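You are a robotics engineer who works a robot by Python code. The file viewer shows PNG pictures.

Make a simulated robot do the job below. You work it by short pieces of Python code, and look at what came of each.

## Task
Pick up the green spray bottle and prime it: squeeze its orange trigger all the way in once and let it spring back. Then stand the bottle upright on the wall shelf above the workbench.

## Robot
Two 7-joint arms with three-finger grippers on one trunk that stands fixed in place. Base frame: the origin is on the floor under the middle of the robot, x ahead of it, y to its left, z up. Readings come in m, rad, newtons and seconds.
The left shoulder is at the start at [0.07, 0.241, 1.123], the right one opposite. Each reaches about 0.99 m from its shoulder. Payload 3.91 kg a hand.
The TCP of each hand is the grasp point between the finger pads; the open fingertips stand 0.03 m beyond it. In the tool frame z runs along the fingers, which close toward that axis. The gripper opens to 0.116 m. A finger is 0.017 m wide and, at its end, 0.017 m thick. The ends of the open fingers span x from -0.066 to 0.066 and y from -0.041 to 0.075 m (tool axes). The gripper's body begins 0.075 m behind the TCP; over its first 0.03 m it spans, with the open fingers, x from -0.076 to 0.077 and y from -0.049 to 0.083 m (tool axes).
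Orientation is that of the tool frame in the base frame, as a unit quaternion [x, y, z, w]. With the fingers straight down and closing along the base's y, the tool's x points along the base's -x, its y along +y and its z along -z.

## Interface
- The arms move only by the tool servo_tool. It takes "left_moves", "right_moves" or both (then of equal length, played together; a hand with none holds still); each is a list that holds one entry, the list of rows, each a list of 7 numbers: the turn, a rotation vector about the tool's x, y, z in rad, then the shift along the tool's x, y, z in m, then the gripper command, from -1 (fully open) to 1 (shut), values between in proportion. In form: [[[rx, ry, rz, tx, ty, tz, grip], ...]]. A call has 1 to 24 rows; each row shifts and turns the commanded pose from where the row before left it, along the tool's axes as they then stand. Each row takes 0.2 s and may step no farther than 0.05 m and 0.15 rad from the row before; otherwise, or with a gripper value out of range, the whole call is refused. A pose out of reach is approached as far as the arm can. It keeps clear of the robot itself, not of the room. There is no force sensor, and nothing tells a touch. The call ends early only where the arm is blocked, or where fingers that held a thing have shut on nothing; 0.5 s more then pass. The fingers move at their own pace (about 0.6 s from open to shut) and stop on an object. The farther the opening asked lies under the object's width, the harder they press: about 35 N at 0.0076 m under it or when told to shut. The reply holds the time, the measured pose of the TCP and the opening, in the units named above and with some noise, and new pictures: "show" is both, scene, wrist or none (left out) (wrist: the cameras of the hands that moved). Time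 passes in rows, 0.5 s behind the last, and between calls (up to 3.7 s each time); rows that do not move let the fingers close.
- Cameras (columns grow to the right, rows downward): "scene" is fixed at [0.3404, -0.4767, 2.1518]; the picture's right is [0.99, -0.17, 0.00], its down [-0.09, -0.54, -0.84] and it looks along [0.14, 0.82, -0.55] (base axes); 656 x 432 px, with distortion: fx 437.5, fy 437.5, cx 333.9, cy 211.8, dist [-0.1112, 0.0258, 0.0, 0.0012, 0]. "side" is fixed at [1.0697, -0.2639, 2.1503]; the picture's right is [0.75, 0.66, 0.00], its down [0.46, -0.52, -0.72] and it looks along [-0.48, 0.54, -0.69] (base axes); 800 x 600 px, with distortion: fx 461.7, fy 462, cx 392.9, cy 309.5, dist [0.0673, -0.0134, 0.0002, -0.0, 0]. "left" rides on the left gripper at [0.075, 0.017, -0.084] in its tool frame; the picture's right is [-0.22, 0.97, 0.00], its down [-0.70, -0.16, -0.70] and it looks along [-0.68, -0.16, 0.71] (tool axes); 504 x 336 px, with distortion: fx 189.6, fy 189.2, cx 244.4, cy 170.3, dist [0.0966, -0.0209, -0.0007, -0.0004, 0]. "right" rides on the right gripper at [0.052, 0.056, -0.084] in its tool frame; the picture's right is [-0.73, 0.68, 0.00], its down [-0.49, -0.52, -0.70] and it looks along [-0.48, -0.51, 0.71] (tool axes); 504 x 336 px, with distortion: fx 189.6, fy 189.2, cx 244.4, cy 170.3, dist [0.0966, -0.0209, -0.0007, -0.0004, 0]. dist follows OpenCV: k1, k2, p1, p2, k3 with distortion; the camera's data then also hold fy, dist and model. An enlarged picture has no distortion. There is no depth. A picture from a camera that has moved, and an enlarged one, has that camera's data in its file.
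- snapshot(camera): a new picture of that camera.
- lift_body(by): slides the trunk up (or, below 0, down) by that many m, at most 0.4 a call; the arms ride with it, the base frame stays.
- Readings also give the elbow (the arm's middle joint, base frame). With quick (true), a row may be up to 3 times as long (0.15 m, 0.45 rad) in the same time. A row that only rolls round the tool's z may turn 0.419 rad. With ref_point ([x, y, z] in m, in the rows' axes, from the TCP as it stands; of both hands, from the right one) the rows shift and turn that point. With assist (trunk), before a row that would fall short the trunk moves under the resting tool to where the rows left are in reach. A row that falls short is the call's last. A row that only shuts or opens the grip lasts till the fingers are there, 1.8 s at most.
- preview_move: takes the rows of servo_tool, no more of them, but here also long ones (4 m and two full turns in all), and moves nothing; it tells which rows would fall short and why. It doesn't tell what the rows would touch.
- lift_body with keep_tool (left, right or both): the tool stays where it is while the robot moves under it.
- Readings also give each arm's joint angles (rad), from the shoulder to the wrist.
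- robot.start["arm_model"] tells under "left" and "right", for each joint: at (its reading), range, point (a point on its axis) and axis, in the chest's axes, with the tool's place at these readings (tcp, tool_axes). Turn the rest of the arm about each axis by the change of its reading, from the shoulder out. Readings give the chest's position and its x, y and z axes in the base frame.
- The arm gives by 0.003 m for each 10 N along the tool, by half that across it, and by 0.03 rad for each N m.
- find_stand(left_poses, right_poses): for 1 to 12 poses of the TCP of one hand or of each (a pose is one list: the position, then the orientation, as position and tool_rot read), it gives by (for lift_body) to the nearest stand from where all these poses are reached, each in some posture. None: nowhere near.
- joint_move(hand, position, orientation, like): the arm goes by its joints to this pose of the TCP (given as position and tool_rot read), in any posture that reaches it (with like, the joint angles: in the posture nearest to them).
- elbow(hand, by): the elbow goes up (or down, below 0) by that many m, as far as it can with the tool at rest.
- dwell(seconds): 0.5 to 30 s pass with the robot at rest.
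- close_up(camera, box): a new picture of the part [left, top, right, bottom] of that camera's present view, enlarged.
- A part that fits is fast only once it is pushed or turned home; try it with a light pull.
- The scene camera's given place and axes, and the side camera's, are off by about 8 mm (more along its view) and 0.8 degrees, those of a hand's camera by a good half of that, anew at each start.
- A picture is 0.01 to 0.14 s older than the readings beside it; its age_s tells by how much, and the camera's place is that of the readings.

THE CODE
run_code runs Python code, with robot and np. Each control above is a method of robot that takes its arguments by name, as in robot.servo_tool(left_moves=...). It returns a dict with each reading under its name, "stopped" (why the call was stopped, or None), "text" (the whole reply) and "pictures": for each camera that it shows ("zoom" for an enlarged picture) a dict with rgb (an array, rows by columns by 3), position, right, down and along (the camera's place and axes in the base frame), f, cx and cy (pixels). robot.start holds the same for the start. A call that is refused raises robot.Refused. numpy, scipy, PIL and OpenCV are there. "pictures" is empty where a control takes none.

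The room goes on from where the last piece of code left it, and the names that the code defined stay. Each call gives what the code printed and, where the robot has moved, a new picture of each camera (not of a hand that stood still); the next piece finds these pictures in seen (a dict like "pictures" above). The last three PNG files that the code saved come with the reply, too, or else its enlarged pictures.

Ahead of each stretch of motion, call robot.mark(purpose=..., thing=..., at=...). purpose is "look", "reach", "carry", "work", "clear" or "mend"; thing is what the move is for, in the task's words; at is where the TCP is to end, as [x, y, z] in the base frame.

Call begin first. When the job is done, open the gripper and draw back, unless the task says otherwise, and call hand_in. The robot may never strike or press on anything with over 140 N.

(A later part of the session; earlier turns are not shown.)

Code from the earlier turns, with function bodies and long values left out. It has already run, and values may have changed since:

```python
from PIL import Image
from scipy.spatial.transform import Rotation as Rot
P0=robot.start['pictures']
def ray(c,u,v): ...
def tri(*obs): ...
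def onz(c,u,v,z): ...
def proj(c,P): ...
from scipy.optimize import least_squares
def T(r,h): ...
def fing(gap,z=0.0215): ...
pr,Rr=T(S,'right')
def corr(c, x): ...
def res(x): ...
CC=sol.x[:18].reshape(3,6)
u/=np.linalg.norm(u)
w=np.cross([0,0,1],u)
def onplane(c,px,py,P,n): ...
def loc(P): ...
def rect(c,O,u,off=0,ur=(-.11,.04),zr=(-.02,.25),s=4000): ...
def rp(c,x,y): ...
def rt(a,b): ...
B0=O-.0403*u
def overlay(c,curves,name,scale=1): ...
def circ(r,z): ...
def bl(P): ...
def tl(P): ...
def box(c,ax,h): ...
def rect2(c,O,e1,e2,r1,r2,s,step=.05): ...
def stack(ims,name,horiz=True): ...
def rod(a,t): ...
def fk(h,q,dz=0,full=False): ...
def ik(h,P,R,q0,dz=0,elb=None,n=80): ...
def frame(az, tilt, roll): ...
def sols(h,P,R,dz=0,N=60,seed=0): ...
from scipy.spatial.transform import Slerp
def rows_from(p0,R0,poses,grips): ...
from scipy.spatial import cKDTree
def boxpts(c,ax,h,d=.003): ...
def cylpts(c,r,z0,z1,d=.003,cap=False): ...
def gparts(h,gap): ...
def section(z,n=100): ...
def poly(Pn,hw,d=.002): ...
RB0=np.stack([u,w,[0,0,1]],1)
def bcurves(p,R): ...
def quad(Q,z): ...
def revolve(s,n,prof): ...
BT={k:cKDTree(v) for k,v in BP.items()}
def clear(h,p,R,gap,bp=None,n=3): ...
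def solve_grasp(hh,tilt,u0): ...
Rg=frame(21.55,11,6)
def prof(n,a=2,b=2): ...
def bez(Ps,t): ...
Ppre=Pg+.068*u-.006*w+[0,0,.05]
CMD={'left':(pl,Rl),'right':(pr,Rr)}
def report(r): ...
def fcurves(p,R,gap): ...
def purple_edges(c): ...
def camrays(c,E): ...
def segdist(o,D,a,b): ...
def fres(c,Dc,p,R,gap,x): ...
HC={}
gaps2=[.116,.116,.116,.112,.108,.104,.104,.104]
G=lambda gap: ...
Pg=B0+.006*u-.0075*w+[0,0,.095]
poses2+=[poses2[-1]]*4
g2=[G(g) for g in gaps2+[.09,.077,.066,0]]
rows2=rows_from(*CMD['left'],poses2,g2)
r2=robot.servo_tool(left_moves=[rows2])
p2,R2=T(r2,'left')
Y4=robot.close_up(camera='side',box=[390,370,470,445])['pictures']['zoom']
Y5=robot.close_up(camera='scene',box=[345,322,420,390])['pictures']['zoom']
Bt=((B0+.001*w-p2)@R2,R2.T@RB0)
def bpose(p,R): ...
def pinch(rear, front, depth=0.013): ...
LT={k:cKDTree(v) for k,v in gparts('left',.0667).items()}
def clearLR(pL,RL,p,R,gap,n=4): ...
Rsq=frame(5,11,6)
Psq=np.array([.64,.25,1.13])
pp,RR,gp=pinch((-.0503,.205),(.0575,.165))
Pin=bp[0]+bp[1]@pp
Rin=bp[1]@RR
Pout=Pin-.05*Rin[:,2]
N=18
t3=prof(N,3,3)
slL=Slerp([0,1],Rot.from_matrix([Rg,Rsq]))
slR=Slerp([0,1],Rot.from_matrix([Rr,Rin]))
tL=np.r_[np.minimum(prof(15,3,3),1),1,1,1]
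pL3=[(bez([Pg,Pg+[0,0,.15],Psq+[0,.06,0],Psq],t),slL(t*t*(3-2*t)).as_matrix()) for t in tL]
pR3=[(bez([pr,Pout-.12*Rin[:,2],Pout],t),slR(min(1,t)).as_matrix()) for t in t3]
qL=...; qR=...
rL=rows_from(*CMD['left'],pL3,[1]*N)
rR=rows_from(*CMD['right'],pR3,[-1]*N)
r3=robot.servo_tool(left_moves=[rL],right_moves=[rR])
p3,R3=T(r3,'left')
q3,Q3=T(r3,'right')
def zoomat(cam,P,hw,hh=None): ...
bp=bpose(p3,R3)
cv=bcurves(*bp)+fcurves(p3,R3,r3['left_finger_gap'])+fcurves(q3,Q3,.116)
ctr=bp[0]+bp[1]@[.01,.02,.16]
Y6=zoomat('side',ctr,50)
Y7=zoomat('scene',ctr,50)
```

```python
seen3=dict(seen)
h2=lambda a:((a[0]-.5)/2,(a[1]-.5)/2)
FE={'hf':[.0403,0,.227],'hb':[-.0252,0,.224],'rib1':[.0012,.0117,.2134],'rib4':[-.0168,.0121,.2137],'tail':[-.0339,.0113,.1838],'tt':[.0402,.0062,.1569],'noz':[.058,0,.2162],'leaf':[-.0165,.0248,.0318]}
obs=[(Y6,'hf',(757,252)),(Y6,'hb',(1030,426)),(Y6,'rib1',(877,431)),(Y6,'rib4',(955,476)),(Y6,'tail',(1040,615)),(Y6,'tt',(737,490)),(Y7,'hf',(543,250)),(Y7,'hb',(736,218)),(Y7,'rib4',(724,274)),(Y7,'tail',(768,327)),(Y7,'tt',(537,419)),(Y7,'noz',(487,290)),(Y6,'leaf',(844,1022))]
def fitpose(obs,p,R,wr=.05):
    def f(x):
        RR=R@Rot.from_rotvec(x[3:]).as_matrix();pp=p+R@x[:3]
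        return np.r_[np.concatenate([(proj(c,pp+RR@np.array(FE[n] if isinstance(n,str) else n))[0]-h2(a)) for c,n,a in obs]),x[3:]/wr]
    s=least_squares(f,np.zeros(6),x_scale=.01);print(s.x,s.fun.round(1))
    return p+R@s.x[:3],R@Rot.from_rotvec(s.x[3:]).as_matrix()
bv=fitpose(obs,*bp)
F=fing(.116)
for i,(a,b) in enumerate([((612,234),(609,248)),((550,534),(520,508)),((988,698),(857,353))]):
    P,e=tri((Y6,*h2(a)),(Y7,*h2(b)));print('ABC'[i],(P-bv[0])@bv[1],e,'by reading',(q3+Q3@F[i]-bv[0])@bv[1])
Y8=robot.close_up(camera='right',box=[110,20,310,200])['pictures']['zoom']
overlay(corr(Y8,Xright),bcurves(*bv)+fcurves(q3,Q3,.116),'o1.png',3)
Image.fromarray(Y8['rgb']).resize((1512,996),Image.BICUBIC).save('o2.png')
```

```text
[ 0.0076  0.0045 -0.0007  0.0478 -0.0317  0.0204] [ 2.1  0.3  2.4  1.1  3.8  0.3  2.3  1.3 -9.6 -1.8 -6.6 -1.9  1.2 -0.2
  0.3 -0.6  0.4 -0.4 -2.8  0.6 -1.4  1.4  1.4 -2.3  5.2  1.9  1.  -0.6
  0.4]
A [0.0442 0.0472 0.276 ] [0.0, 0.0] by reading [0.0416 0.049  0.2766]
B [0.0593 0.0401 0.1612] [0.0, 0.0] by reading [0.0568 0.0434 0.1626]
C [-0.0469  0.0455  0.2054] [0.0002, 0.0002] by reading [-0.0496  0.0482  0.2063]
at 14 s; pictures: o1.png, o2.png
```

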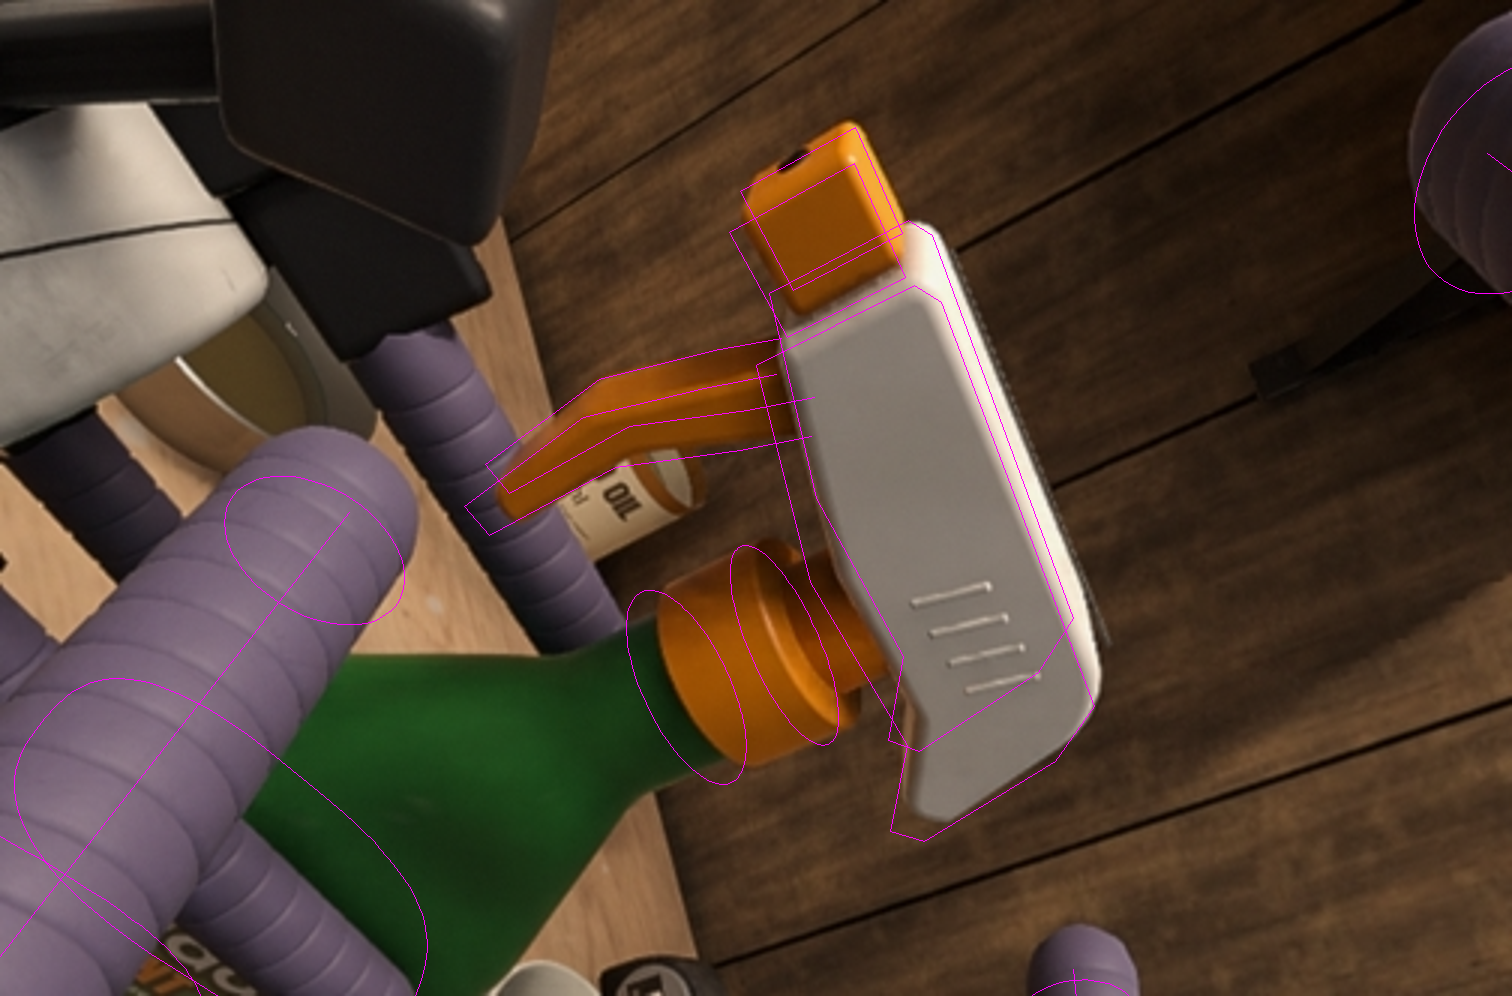

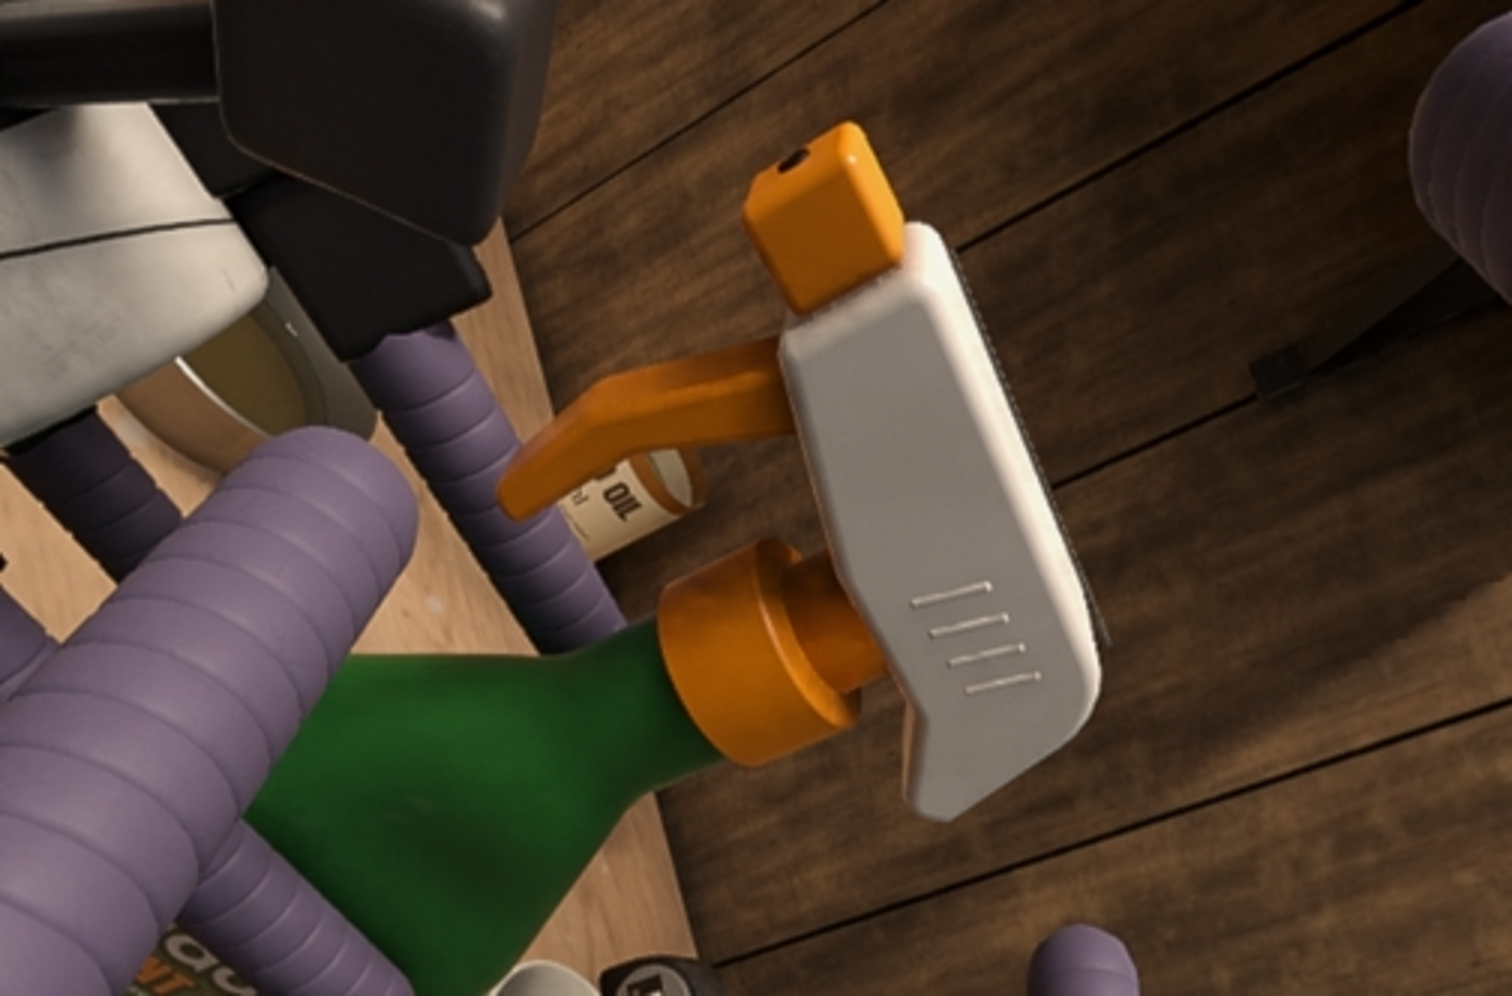

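```python
obs=[o for o in obs if not(o[0] is Y6 and o[1] in('leaf','tail'))]+[(Y6,'leaf',(908,1054))]
bv=fitpose(obs,*bp)
def handcam(c,h,p,R):
    d=dict(c);d['position']=p+R@HC[h][0];d['right'],d['down'],d['along']=HC[h][1]@R.T;return d
Fv=[]
for i,(a,b) in enumerate([((612,234),(609,248)),((550,534),(520,508)),((988,698),(857,353))]):
    P,e=tri((Y6,*h2(a)),(Y7,*h2(b)));Fv.append(P);print('ABC'[i],(P-bv[0])@bv[1],e,'by reading',(q3+Q3@F[i]-bv[0])@bv[1])
dv=np.mean(Fv-(q3+F@Q3.T),0);print(dv)
cY8=handcam(Y8,'right',q3+dv,Q3)
overlay(cY8,bcurves(*bv)+fcurves(q3+dv,Q3,.116),'o1.png',3)
h3=lambda a:((a[0]-1)/3,(a[1]-1)/3)
for n,a,b,c in [('rib1',(988,586),(877,431),Y6),('rib4',(1036,677),(955,476),Y6),('hf',(957,252),(757,252),Y6),('hb',(1107,640),(1030,426),Y6),('tt',(508,510),(734,487),Y6),('noz',(794,160),(487,290),Y7)]:
    P,e=tri((cY8,*h3(a)),(c,*h2(b)));print(n,(P-bv[0])@bv[1],FE[n],e)
overlay(handcam(seen3['left'],'left',p3,R3),bcurves(*bv)[:4]+[c[2:6] for c in bcurves(*bv)[-2:]]+fcurves(p3,R3,.0653),'o2.png',3)
```

```text
[-0.0079  0.0022 -0.0001  0.0344  0.0433 -0.0224] [ 0.9  1.  -2.2 -1.2  1.4 -0.4 -1.3 -0.2  3.2  3.1 -1.6  1.8  0.1 -0.9
  0.2 -0.4  0.7 -1.   2.6  0.6 -0.8 -0.2 -2.4 -2.7  0.7  0.9 -0.4]
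A [0.0371 0.0476 0.2791] [0.0, 0.0] by reading [0.0343 0.0493 0.2795]
B [0.0609 0.0429 0.1657] [0.0, 0.0] by reading [0.0581 0.046  0.1669]
C [-0.0484  0.043   0.202 ] [0.0002, 0.0002] by reading [-0.0514  0.0455  0.2027]
[-0.0029  0.0022 -0.001 ]
rib1 [0.0021 0.0116 0.2138] [0.0012, 0.0117, 0.2134] [0.001, 0.001]
rib4 [-0.0161  0.0104  0.2127] [-0.0168, 0.0121, 0.2137] [0.0009, 0.0009]
hf [0.0401 0.0013 0.2299] [0.0403, 0, 0.227] [0.0007, 0.0007]
hb [-0.0244 -0.0023  0.2226] [-0.0252, 0, 0.224] [0.0015, 0.0015]
tt [0.0427 0.0062 0.1599] [0.0402, 0.0062, 0.1569] [0.0012, 0.0012]
noz [0.0586 0.0024 0.2187] [0.058, 0, 0.2162] [0.0002, 0.0002]
at 14 s; pictures: o1.png, o2.png
```

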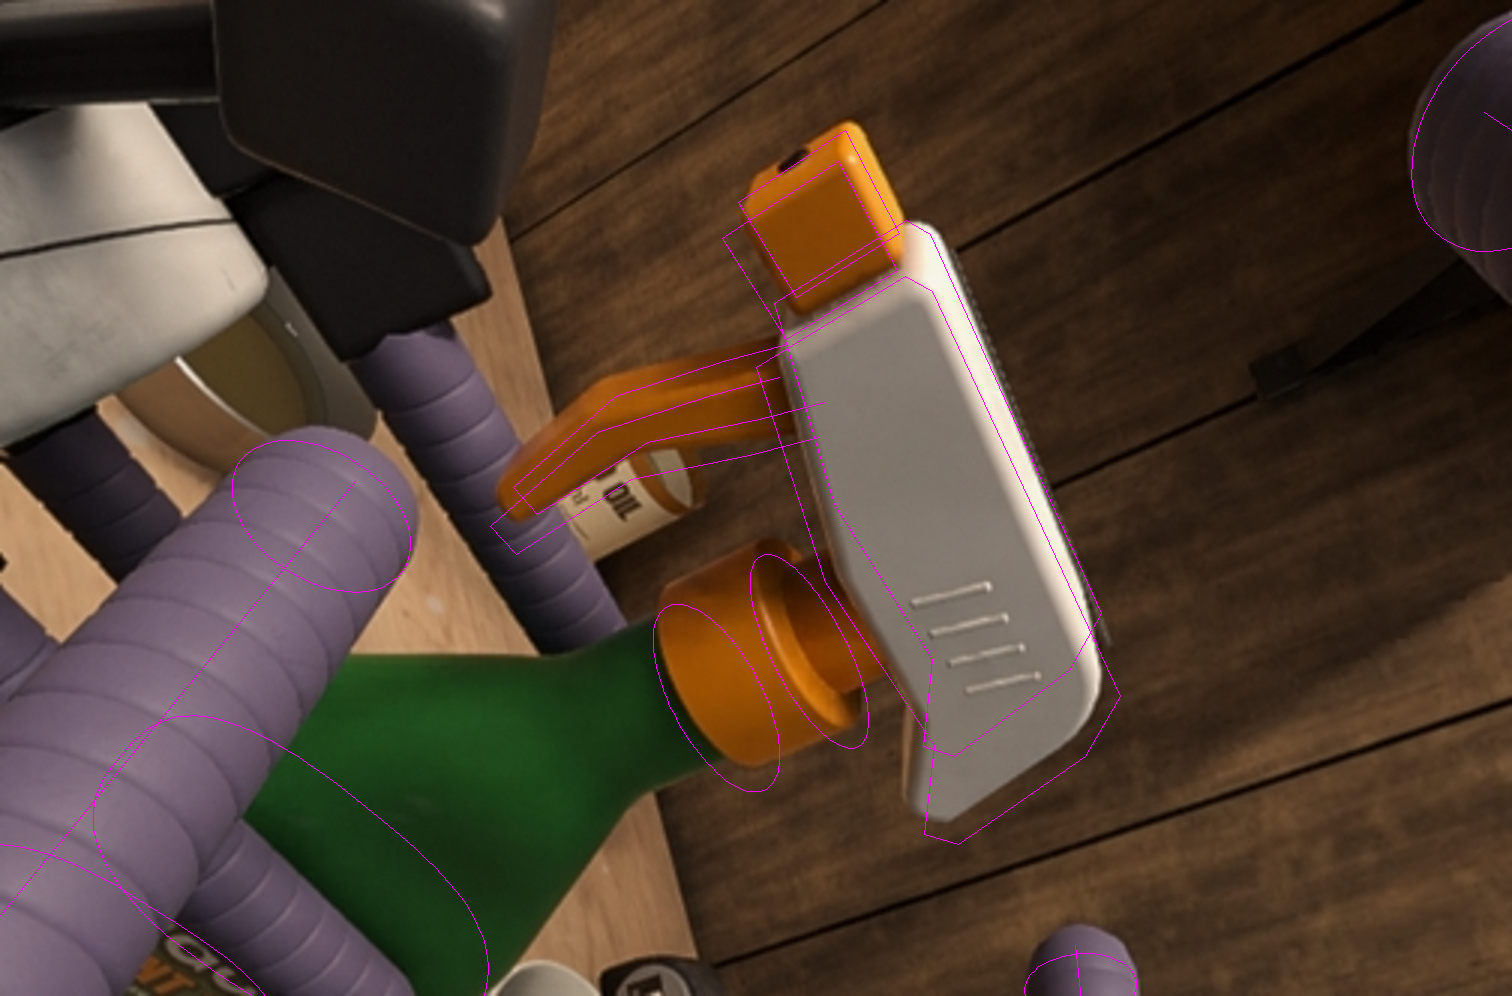

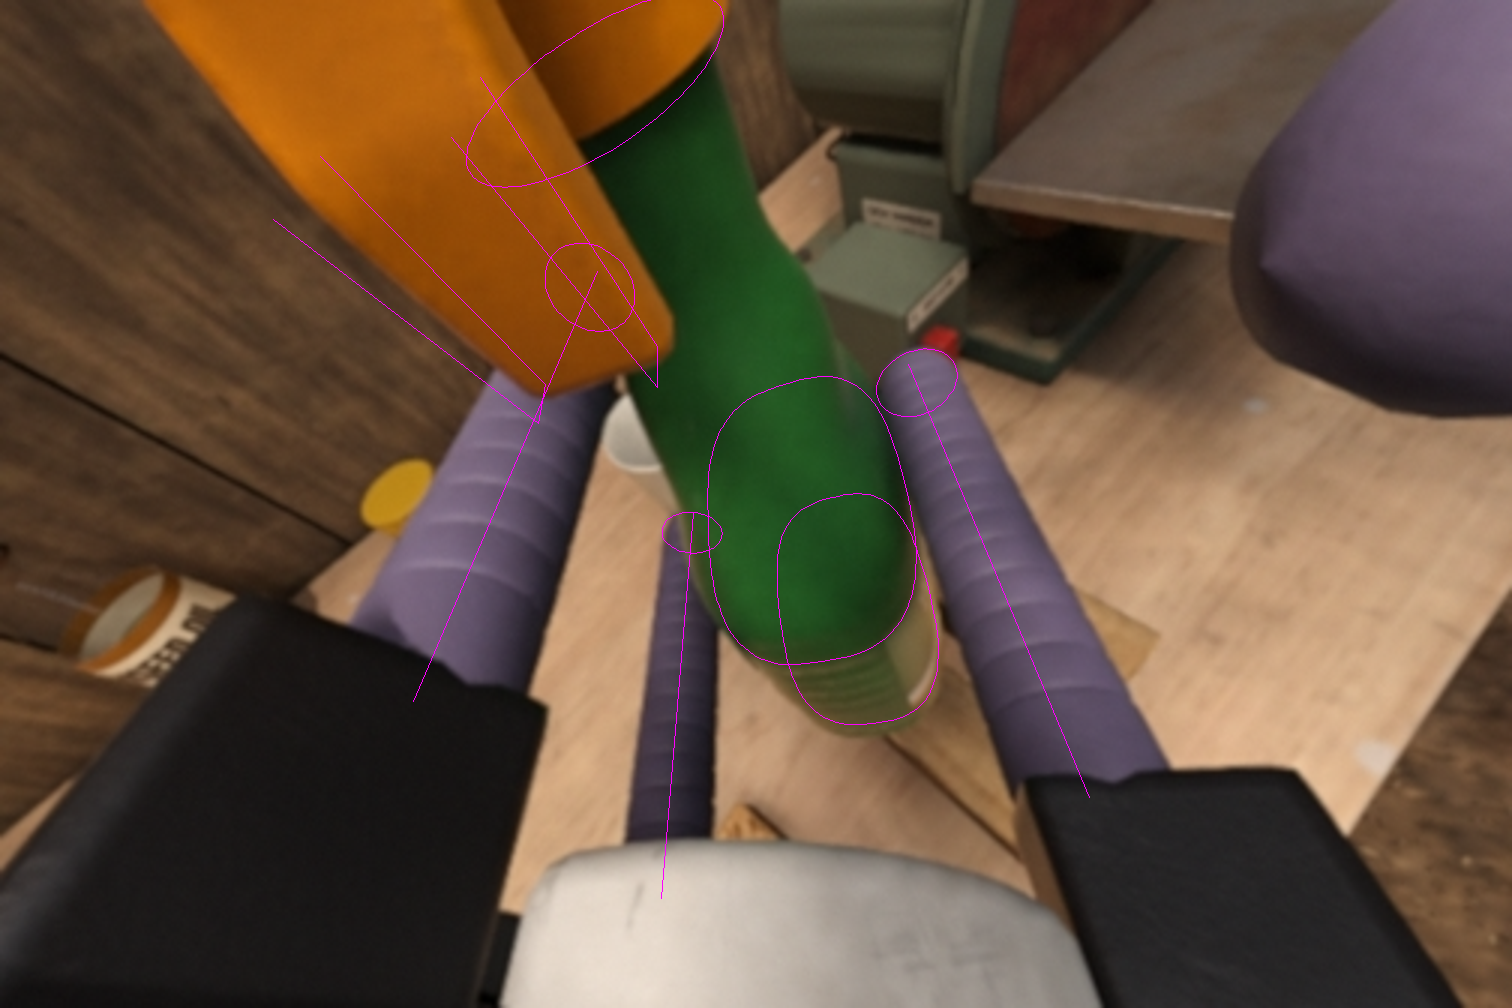

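```python
obs=[o for o in obs if o[1]!='leaf']
to2=lambda a:(h3(a)[0]*2+.5,h3(a)[1]*2+.5)
obs2=obs+[(cY8,n,to2(a)) for n,a in [('rib1',(988,586)),('rib4',(1036,677)),('hf',(957,252)),('hb',(1107,640)),('tt',(508,510)),('noz',(794,160))]]
bv=fitpose(obs2,*bp,wr=.02)
for i in range(3):
    a=(Fv[i]-bv[0])@bv[1];d=Q3[:,2]@bv[1];print('ABC'[i],a,'at midplane',a-d*a[1]/d[1])
overlay(cY8,bcurves(*bv)+fcurves(q3+dv,Q3,.116),'o1.png',3)
for n,a,off in [('tip front',(498,497),.006),('tip back',(520,520),.006),('knee front',(600,418),.006),('knee back',(640,450),.006),('top back',(792,434),.006),('collar front low',(662,592),0),('collar front top',(765,541),0),('neck front',(600,640),0),('tail',(948,820),.011),('rear mid',(1020,775),.011),('rear top',(1082,730),.011),('cam corner',(475,243),.0)]:
    print(n,(onplane(cY8,*h3(a),bv[0]+off*bv[1][:,1],bv[1][:,1])-bv[0])@bv[1])
print('left cam',(p3+R3@HC['left'][0]-bv[0])@bv[1])
for n,a,b in [('Lcam corner',(475,243),(475,428)),('Lcam low',(228,140),(425,470)),('carriage',(490,293),(447,345))]:
    P,e=tri((cY8,*h3(a)),(Y7,*h2(b)));print(n,(P-bv[0])@bv[1],e)
```

```text
[ 0.001  -0.0017 -0.      0.0187  0.0046  0.0031] [-0.6 -1.  -1.4 -2.1  1.2 -1.9 -0.7 -1.3 -1.6 -3.2 -1.2  0.6 -0.8 -1.2
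 -0.8 -0.9 -2.7 -1.5 -1.3 -0.8 -0.8 -1.6 -0.2  3.2  1.1  3.1 -2.9  2.5
  1.7  4.8 -2.3  3.7  1.3 -0.1  0.9  0.2  0.2]
A [0.0402 0.046  0.2779] at midplane [0.0397 0.     0.2787]
B [0.0595 0.0425 0.1636] at midplane [0.059  0.     0.1643]
C [-0.0483  0.0448  0.2041] at midplane [-0.0488  0.      0.2048]
tip front [0.0431 0.006  0.159 ]
tip back [0.0391 0.006  0.1592]
knee front [0.0456 0.006  0.1786]
knee back [0.0397 0.006  0.1805]
top back [0.0322 0.006  0.1997]
collar front low [0.0179 0.     0.1665]
collar front top [0.018  0.     0.1853]
neck front [ 0.0153 -0.      0.1523]
tail [-0.0367  0.011   0.1881]
rear mid [-0.033   0.011   0.2033]
rear top [-0.0288  0.011   0.216 ]
cam corner [ 0.0683 -0.      0.1764]
left cam [0.0778 0.022  0.1859]
Lcam corner [0.0712 0.0305 0.1905] [0.0001, 0.0001]
Lcam low [0.0876 0.0318 0.1778] [0.0001, 0.0001]
carriage [ 0.0596 -0.0241  0.1624] [0.0004, 0.0004]
at 14 s; pictures: o1.png
```

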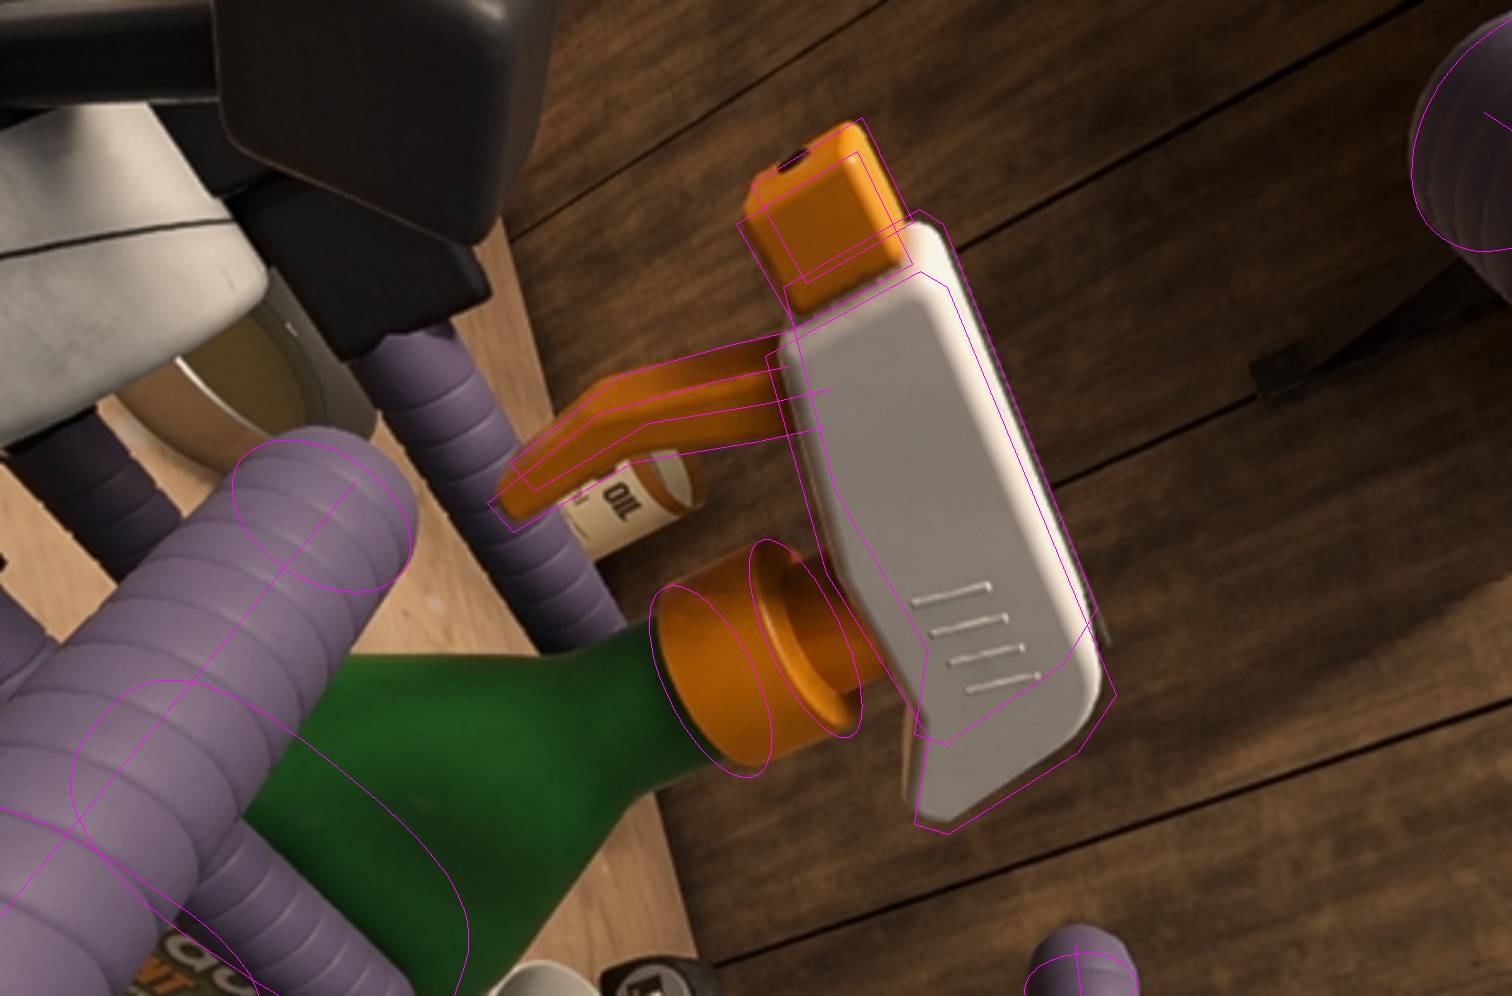

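```python
# map from the bottle frame (as seen) to the right hand's commanded pose
cp,cR=CMD['right']
offp=cp-(q3+dv);offR=cR@Q3.T
def rcmd(rear,front,depth=.0155):
    pp,RR,gp=pinch(rear,front,depth);return (bv[0]+bv[1]@pp+offp,offR@bv[1]@RR),gp
(Pin,Rin),gp=rcmd((-.0507,.2035),(.0587,.1675));print(Pin,gp,(Pin-cp)@cR)
sl=Slerp([0,1],Rot.from_matrix([cR,Rin]))
dz=((Pin-cp)@cR[:,2])*cR[:,2]
p4=[(cp+dz*t+(Pin-cp-dz)*min(1,2*t),sl(min(1,2*t)).as_matrix()) for t in prof(6,1,2)]
rows=rows_from(cp,cR,p4,[-1]*6)
print(robot.preview_move(right_moves=[rows])['text'])
robot.mark(purpose='reach',thing='orange trigger',at=Pin.tolist())
r4=robot.servo_tool(right_moves=[rows]);CMD['right']=p4[-1];report(r4)
q4,Q4=T(r4,'right')
ctr=bv[0]+bv[1]@[.01,.0,.19]
Y9=zoomat('side',ctr,45,35);Y10=zoomat('scene',ctr,45,30)
Y11=robot.close_up(camera='right',box=[80,0,360,240])['pictures']['zoom']
Image.fromarray(Y11['rgb']).resize((1512,996),Image.BICUBIC).save('o1.png')
stack([Image.fromarray(Y9['rgb']).resize((800,602)),Image.fromarray(Y10['rgb']).resize((904,602))],'o2.png')
Image.fromarray(robot.snapshot(camera='left')['pictures']['left']['rgb']).save('o3.png')
```

```text
[0.6358 0.2282 1.2512] 0.11599192066408807 [-0.0029  0.0002  0.0505]
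every row is in reach
t: 15.8
left_position: [0.6412, 0.2504, 1.1308]
left_tool_rot: [0.773, -0.006, 0.631, -0.061]
left_finger_gap: 0.0653
left_joint angles: [2.628, 0.953, 0.588, 2.361, -2.374, -1.293, -0.984]
left_elbow: [0.2079, 0.5302, 1.3134]
right_position: [0.6344, 0.2275, 1.2531]
right_tool_rot: [-0.144, 0.701, 0.695, 0.076]
right_finger_gap: 0.116
right_joint angles: [2.119, 0.204, 1.087, 1.3, 0.984, -0.887, -0.286]
right_elbow: [0.3918, -0.2869, 1.3031]
right joints allow a turn about the tool's z of: [3.316, -3.84]
trunk travel left (down, up): [-0.66, 0.18]
chest position: [0.0048, 0.0015, 1.1231]
chest axes: [[1.0, 0.0, -0.0046], [0.0, 1.0, -0.0015], [0.0046, 0.0015, 1.0]]
left err [0.0012 0.0004 0.0008] [-0.001   0.005   0.0015]
right err [-0.0014 -0.0007  0.0019] [-0.0052  0.0036 -0.005 ]
at 16 s; pictures: scene, right, side, o1.png, o2.png, o3.png
```

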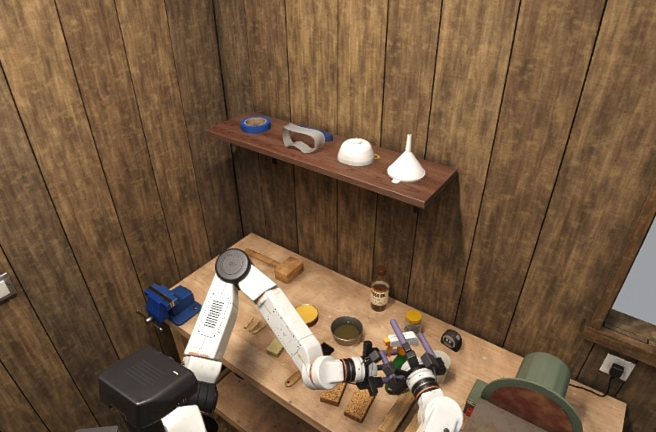

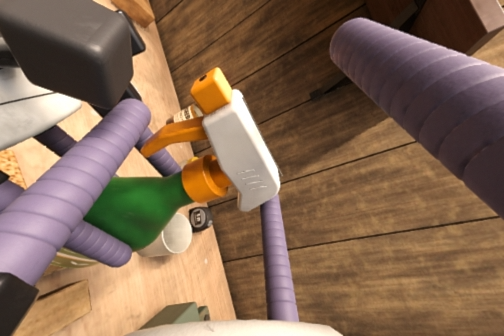

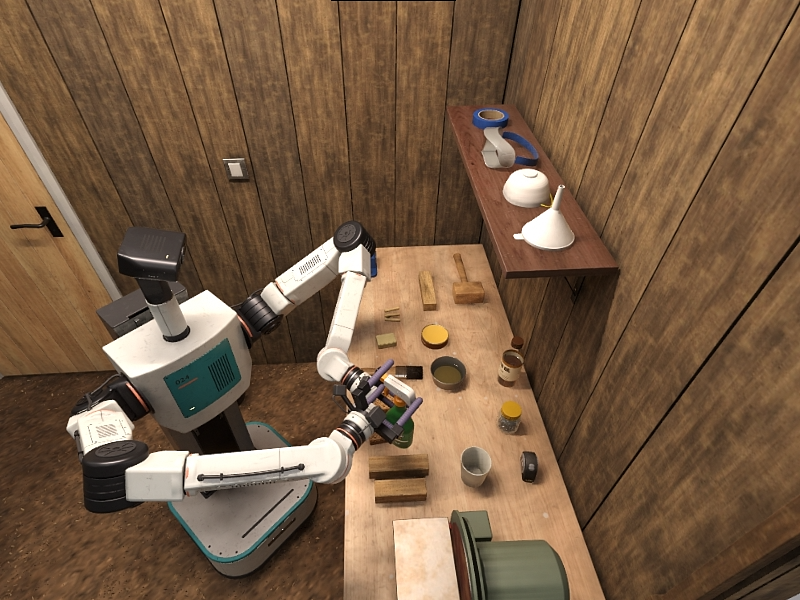

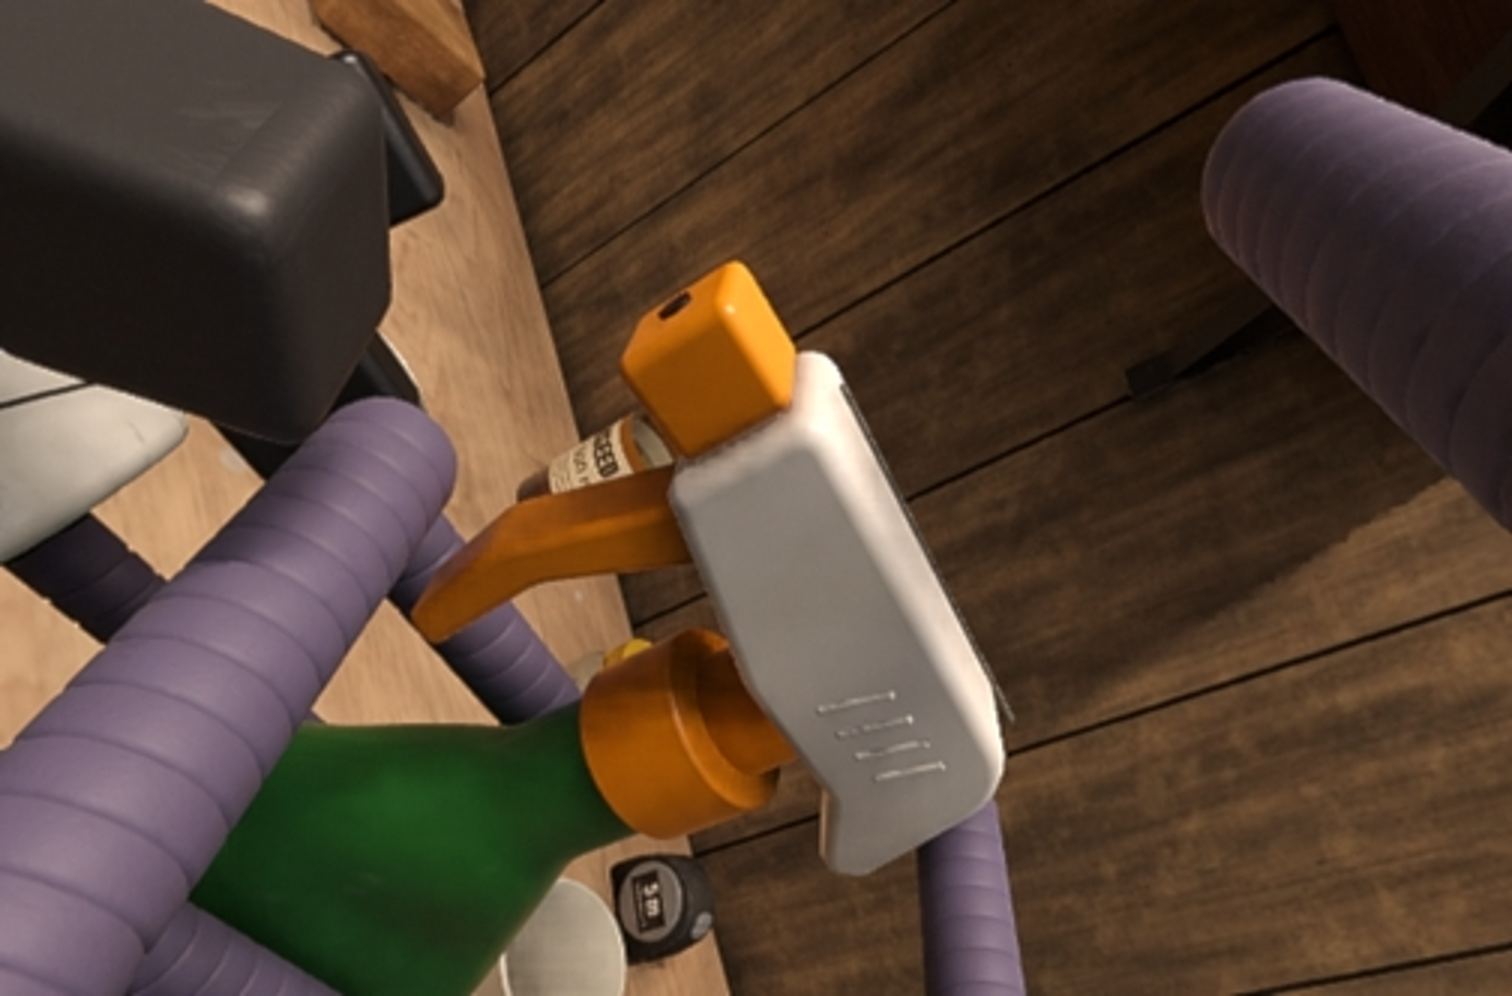

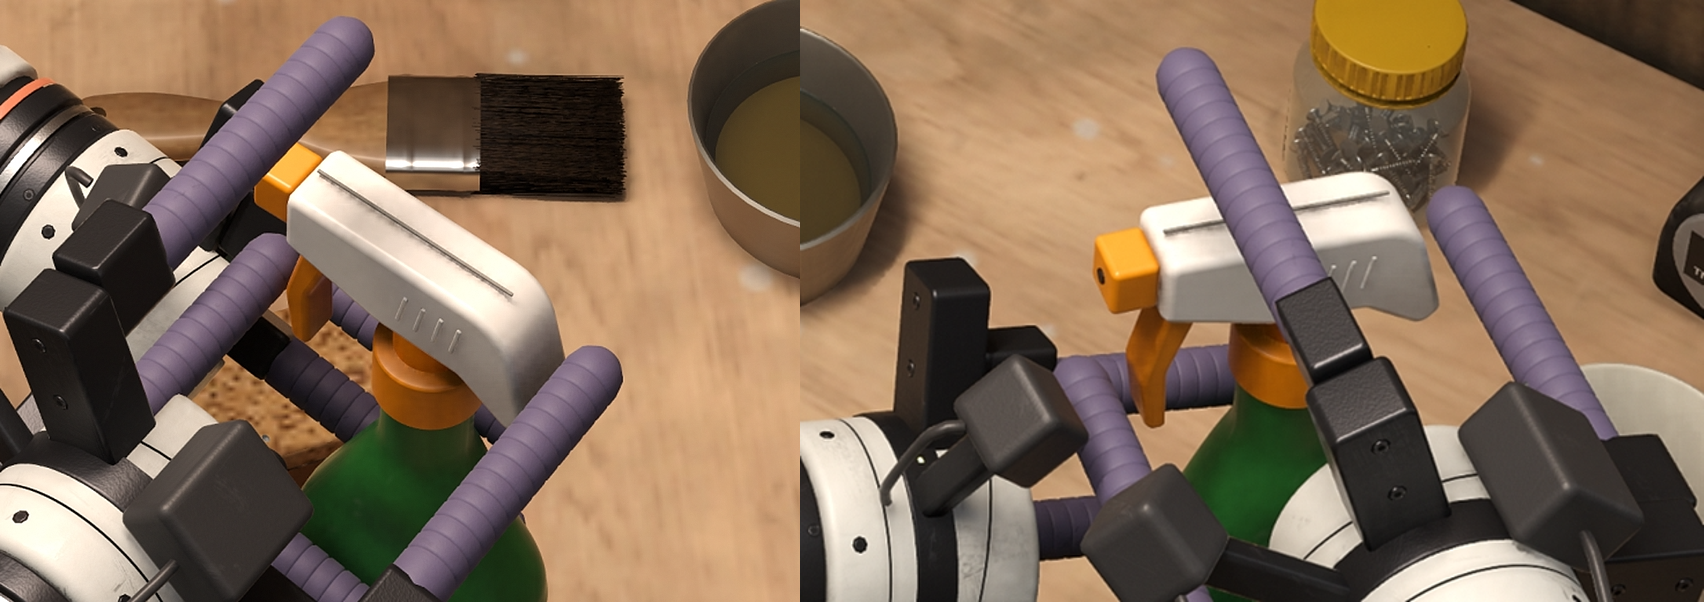

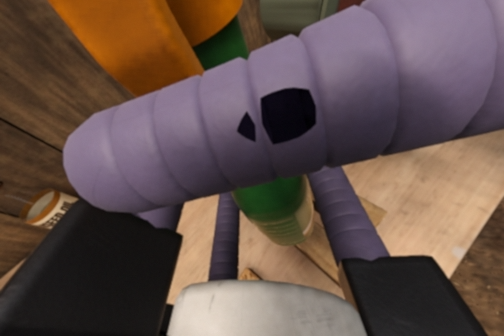

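```python
cY11=handcam(Y11,'right',q4+dv,Q4)
def shiftfit(c,obs):
    f=lambda x:np.concatenate([proj(c,bv[0]+bv[1]@(np.array(FE2[n])-x))[0]-h3(a) for n,a in obs])
    s=least_squares(f,np.zeros(3),x_scale=.01);return s.x,s.fun
FE2={}
for n,a in [('rib1',(988,586)),('rib4',(1036,677)),('hf',(957,252)),('hb',(1107,640)),('tt',(508,510)),('noz',(794,160))]:
    FE2[n]=(onplane(cY8,*h3(a),bv[0]+FE[n][1]*bv[1][:,1],bv[1][:,1])-bv[0])@bv[1]
x,f=shiftfit(cY11,[('rib1',(892,694)),('rib4',(941,767)),('hf',(845,387)),('hb',(1011,720)),('tt',(426,630)),('noz',(674,306))]);print(x,f)
for i in range(3):print('ABC'[i],(q4+dv+Q4@F[i]-bv[0])@bv[1]+x)
P,e=tri((Y9,592,376),(Y10,(1452-800)*656/904,211*437/602));print('C',(P-bv[0])@bv[1],e,Y9['rgb'].shape,Y10['rgb'].shape)
P,e=tri((Y9,344,47),(Y10,(1183-800)*656/904,73*437/602));print('A',(P-bv[0])@bv[1],e)
```

```text
[-0.0013 -0.     -0.0008] [-0.4456  0.0608 -0.1179 -0.1304  1.1638  0.0334 -0.5674 -0.8696 -0.5308
  0.7506  0.1381  0.0071]
A [ 0.0357 -0.005   0.2793]
B [ 0.0595 -0.0048  0.1667]
C [-0.05   -0.0049  0.2023]
C [-0.0502 -0.0058  0.2012] [0.0008, 0.0008] (602, 800, 3) (437, 656, 3)
A [ 0.0354 -0.0054  0.2789] [0.0009, 0.0009]
at 16 s; pictures: none, as the robot has not moved
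```

```python
# present finger places B(0.0595,0.1667) C(-0.050,0.202) answer to the commanded B(0.0587,0.1675) C(-0.0507,0.2035)
e0=np.array([-.0008,.001])
keys=[((-.050,.202),(.0595,.1667)),((-.0425,.203),(.0528,.167)),((-.0425,.203),(.0355,.1665))]
kg=[pinch(*k)[2] for k in keys];print(kg)
def at_gap(g):
    K=np.array(keys).reshape(3,4);v=np.array([np.interp(g,kg[::-1],K[::-1,j]) for j in range(4)])
    return rcmd(v[:2]+e0,v[2:]+e0,.0145)[0]
gs=[.110,.104,.099,.094,.089,.084,.079,.073]
gp_=[.113,.107,.1015,.0965,.0915,.0865,.083,.083]
p5=[at_gap(g) for g in gp_]
rows=rows_from(*CMD['right'],p5,[G(g) for g in gs]);print(np.array(rows))
robot.mark(purpose='work',thing='orange trigger',at=p5[-1][0].tolist())
r5=robot.servo_tool(right_moves=[rows]);CMD['right']=p5[-1];report(r5)
def look():
    a=zoomat('side',ctr,45,35);b=zoomat('scene',ctr,45,30)
    c=robot.close_up(camera='right',box=[80,0,360,240])['pictures']['zoom']
    Image.fromarray(c['rgb']).resize((1512,996),Image.BICUBIC).save('o1.png')
    stack([Image.fromarray(a['rgb']).resize((800,602)),Image.fromarray(b['rgb']).resize((904,602))],'o2.png')
    d=robot.snapshot(camera='left')['pictures']['left'];Image.fromarray(d['rgb']).save('o3.png')
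    return a,b,c,d
L5=look()
```

```text
[np.float64(0.11585137850247489), np.float64(0.1006361559140037), np.float64(0.08244301626018959)]
[[ 0.     -0.     -0.0023  0.0001 -0.0008  0.001  -0.8966]
 [-0.      0.     -0.0189  0.0007 -0.0012 -0.     -0.7931]
 [ 0.     -0.     -0.019   0.0006 -0.0011 -0.     -0.7069]
 [-0.      0.     -0.0184 -0.0013 -0.002  -0.     -0.6207]
 [ 0.      0.     -0.02   -0.0016 -0.0022 -0.     -0.5345]
 [ 0.      0.     -0.0219 -0.0016 -0.0022 -0.     -0.4483]
 [-0.     -0.     -0.0166 -0.0011 -0.0016 -0.     -0.3621]
 [ 0.      0.      0.      0.      0.      0.     -0.2586]]
t: 22.5
left_position: [0.6425, 0.252, 1.1294]
left_tool_rot: [0.772, -0.007, 0.633, -0.06]
left_finger_gap: 0.0653
left_joint angles: [2.621, 0.953, 0.586, 2.354, -2.384, -1.29, -0.983]
left_elbow: [0.2071, 0.5321, 1.3072]
right_position: [0.6401, 0.23, 1.2456]
right_tool_rot: [-0.18, 0.69, 0.693, 0.103]
right_finger_gap: 0.0906
right_joint angles: [2.086, 0.194, 1.103, 1.264, 0.963, -0.915, -0.363]
right_elbow: [0.3986, -0.2843, 1.2923]
right joints allow a turn about the tool's z of: [3.491, -3.665]
trunk travel left (down, up): [-0.66, 0.18]
chest position: [0.0048, 0.0015, 1.1231]
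chest axes: [[1.0, 0.0, -0.0046], [0.0, 1.0, -0.0015], [0.0046, 0.0015, 1.0]]
left err [ 0.0025  0.002  -0.0006] [-0.0012  0.0008 -0.0016]
right err [-0.0034  0.0002  0.0031] [-0.0023  0.0298  0.0084]
at 24 s; pictures: scene, right, side, o1.png, o2.png, o3.png
```

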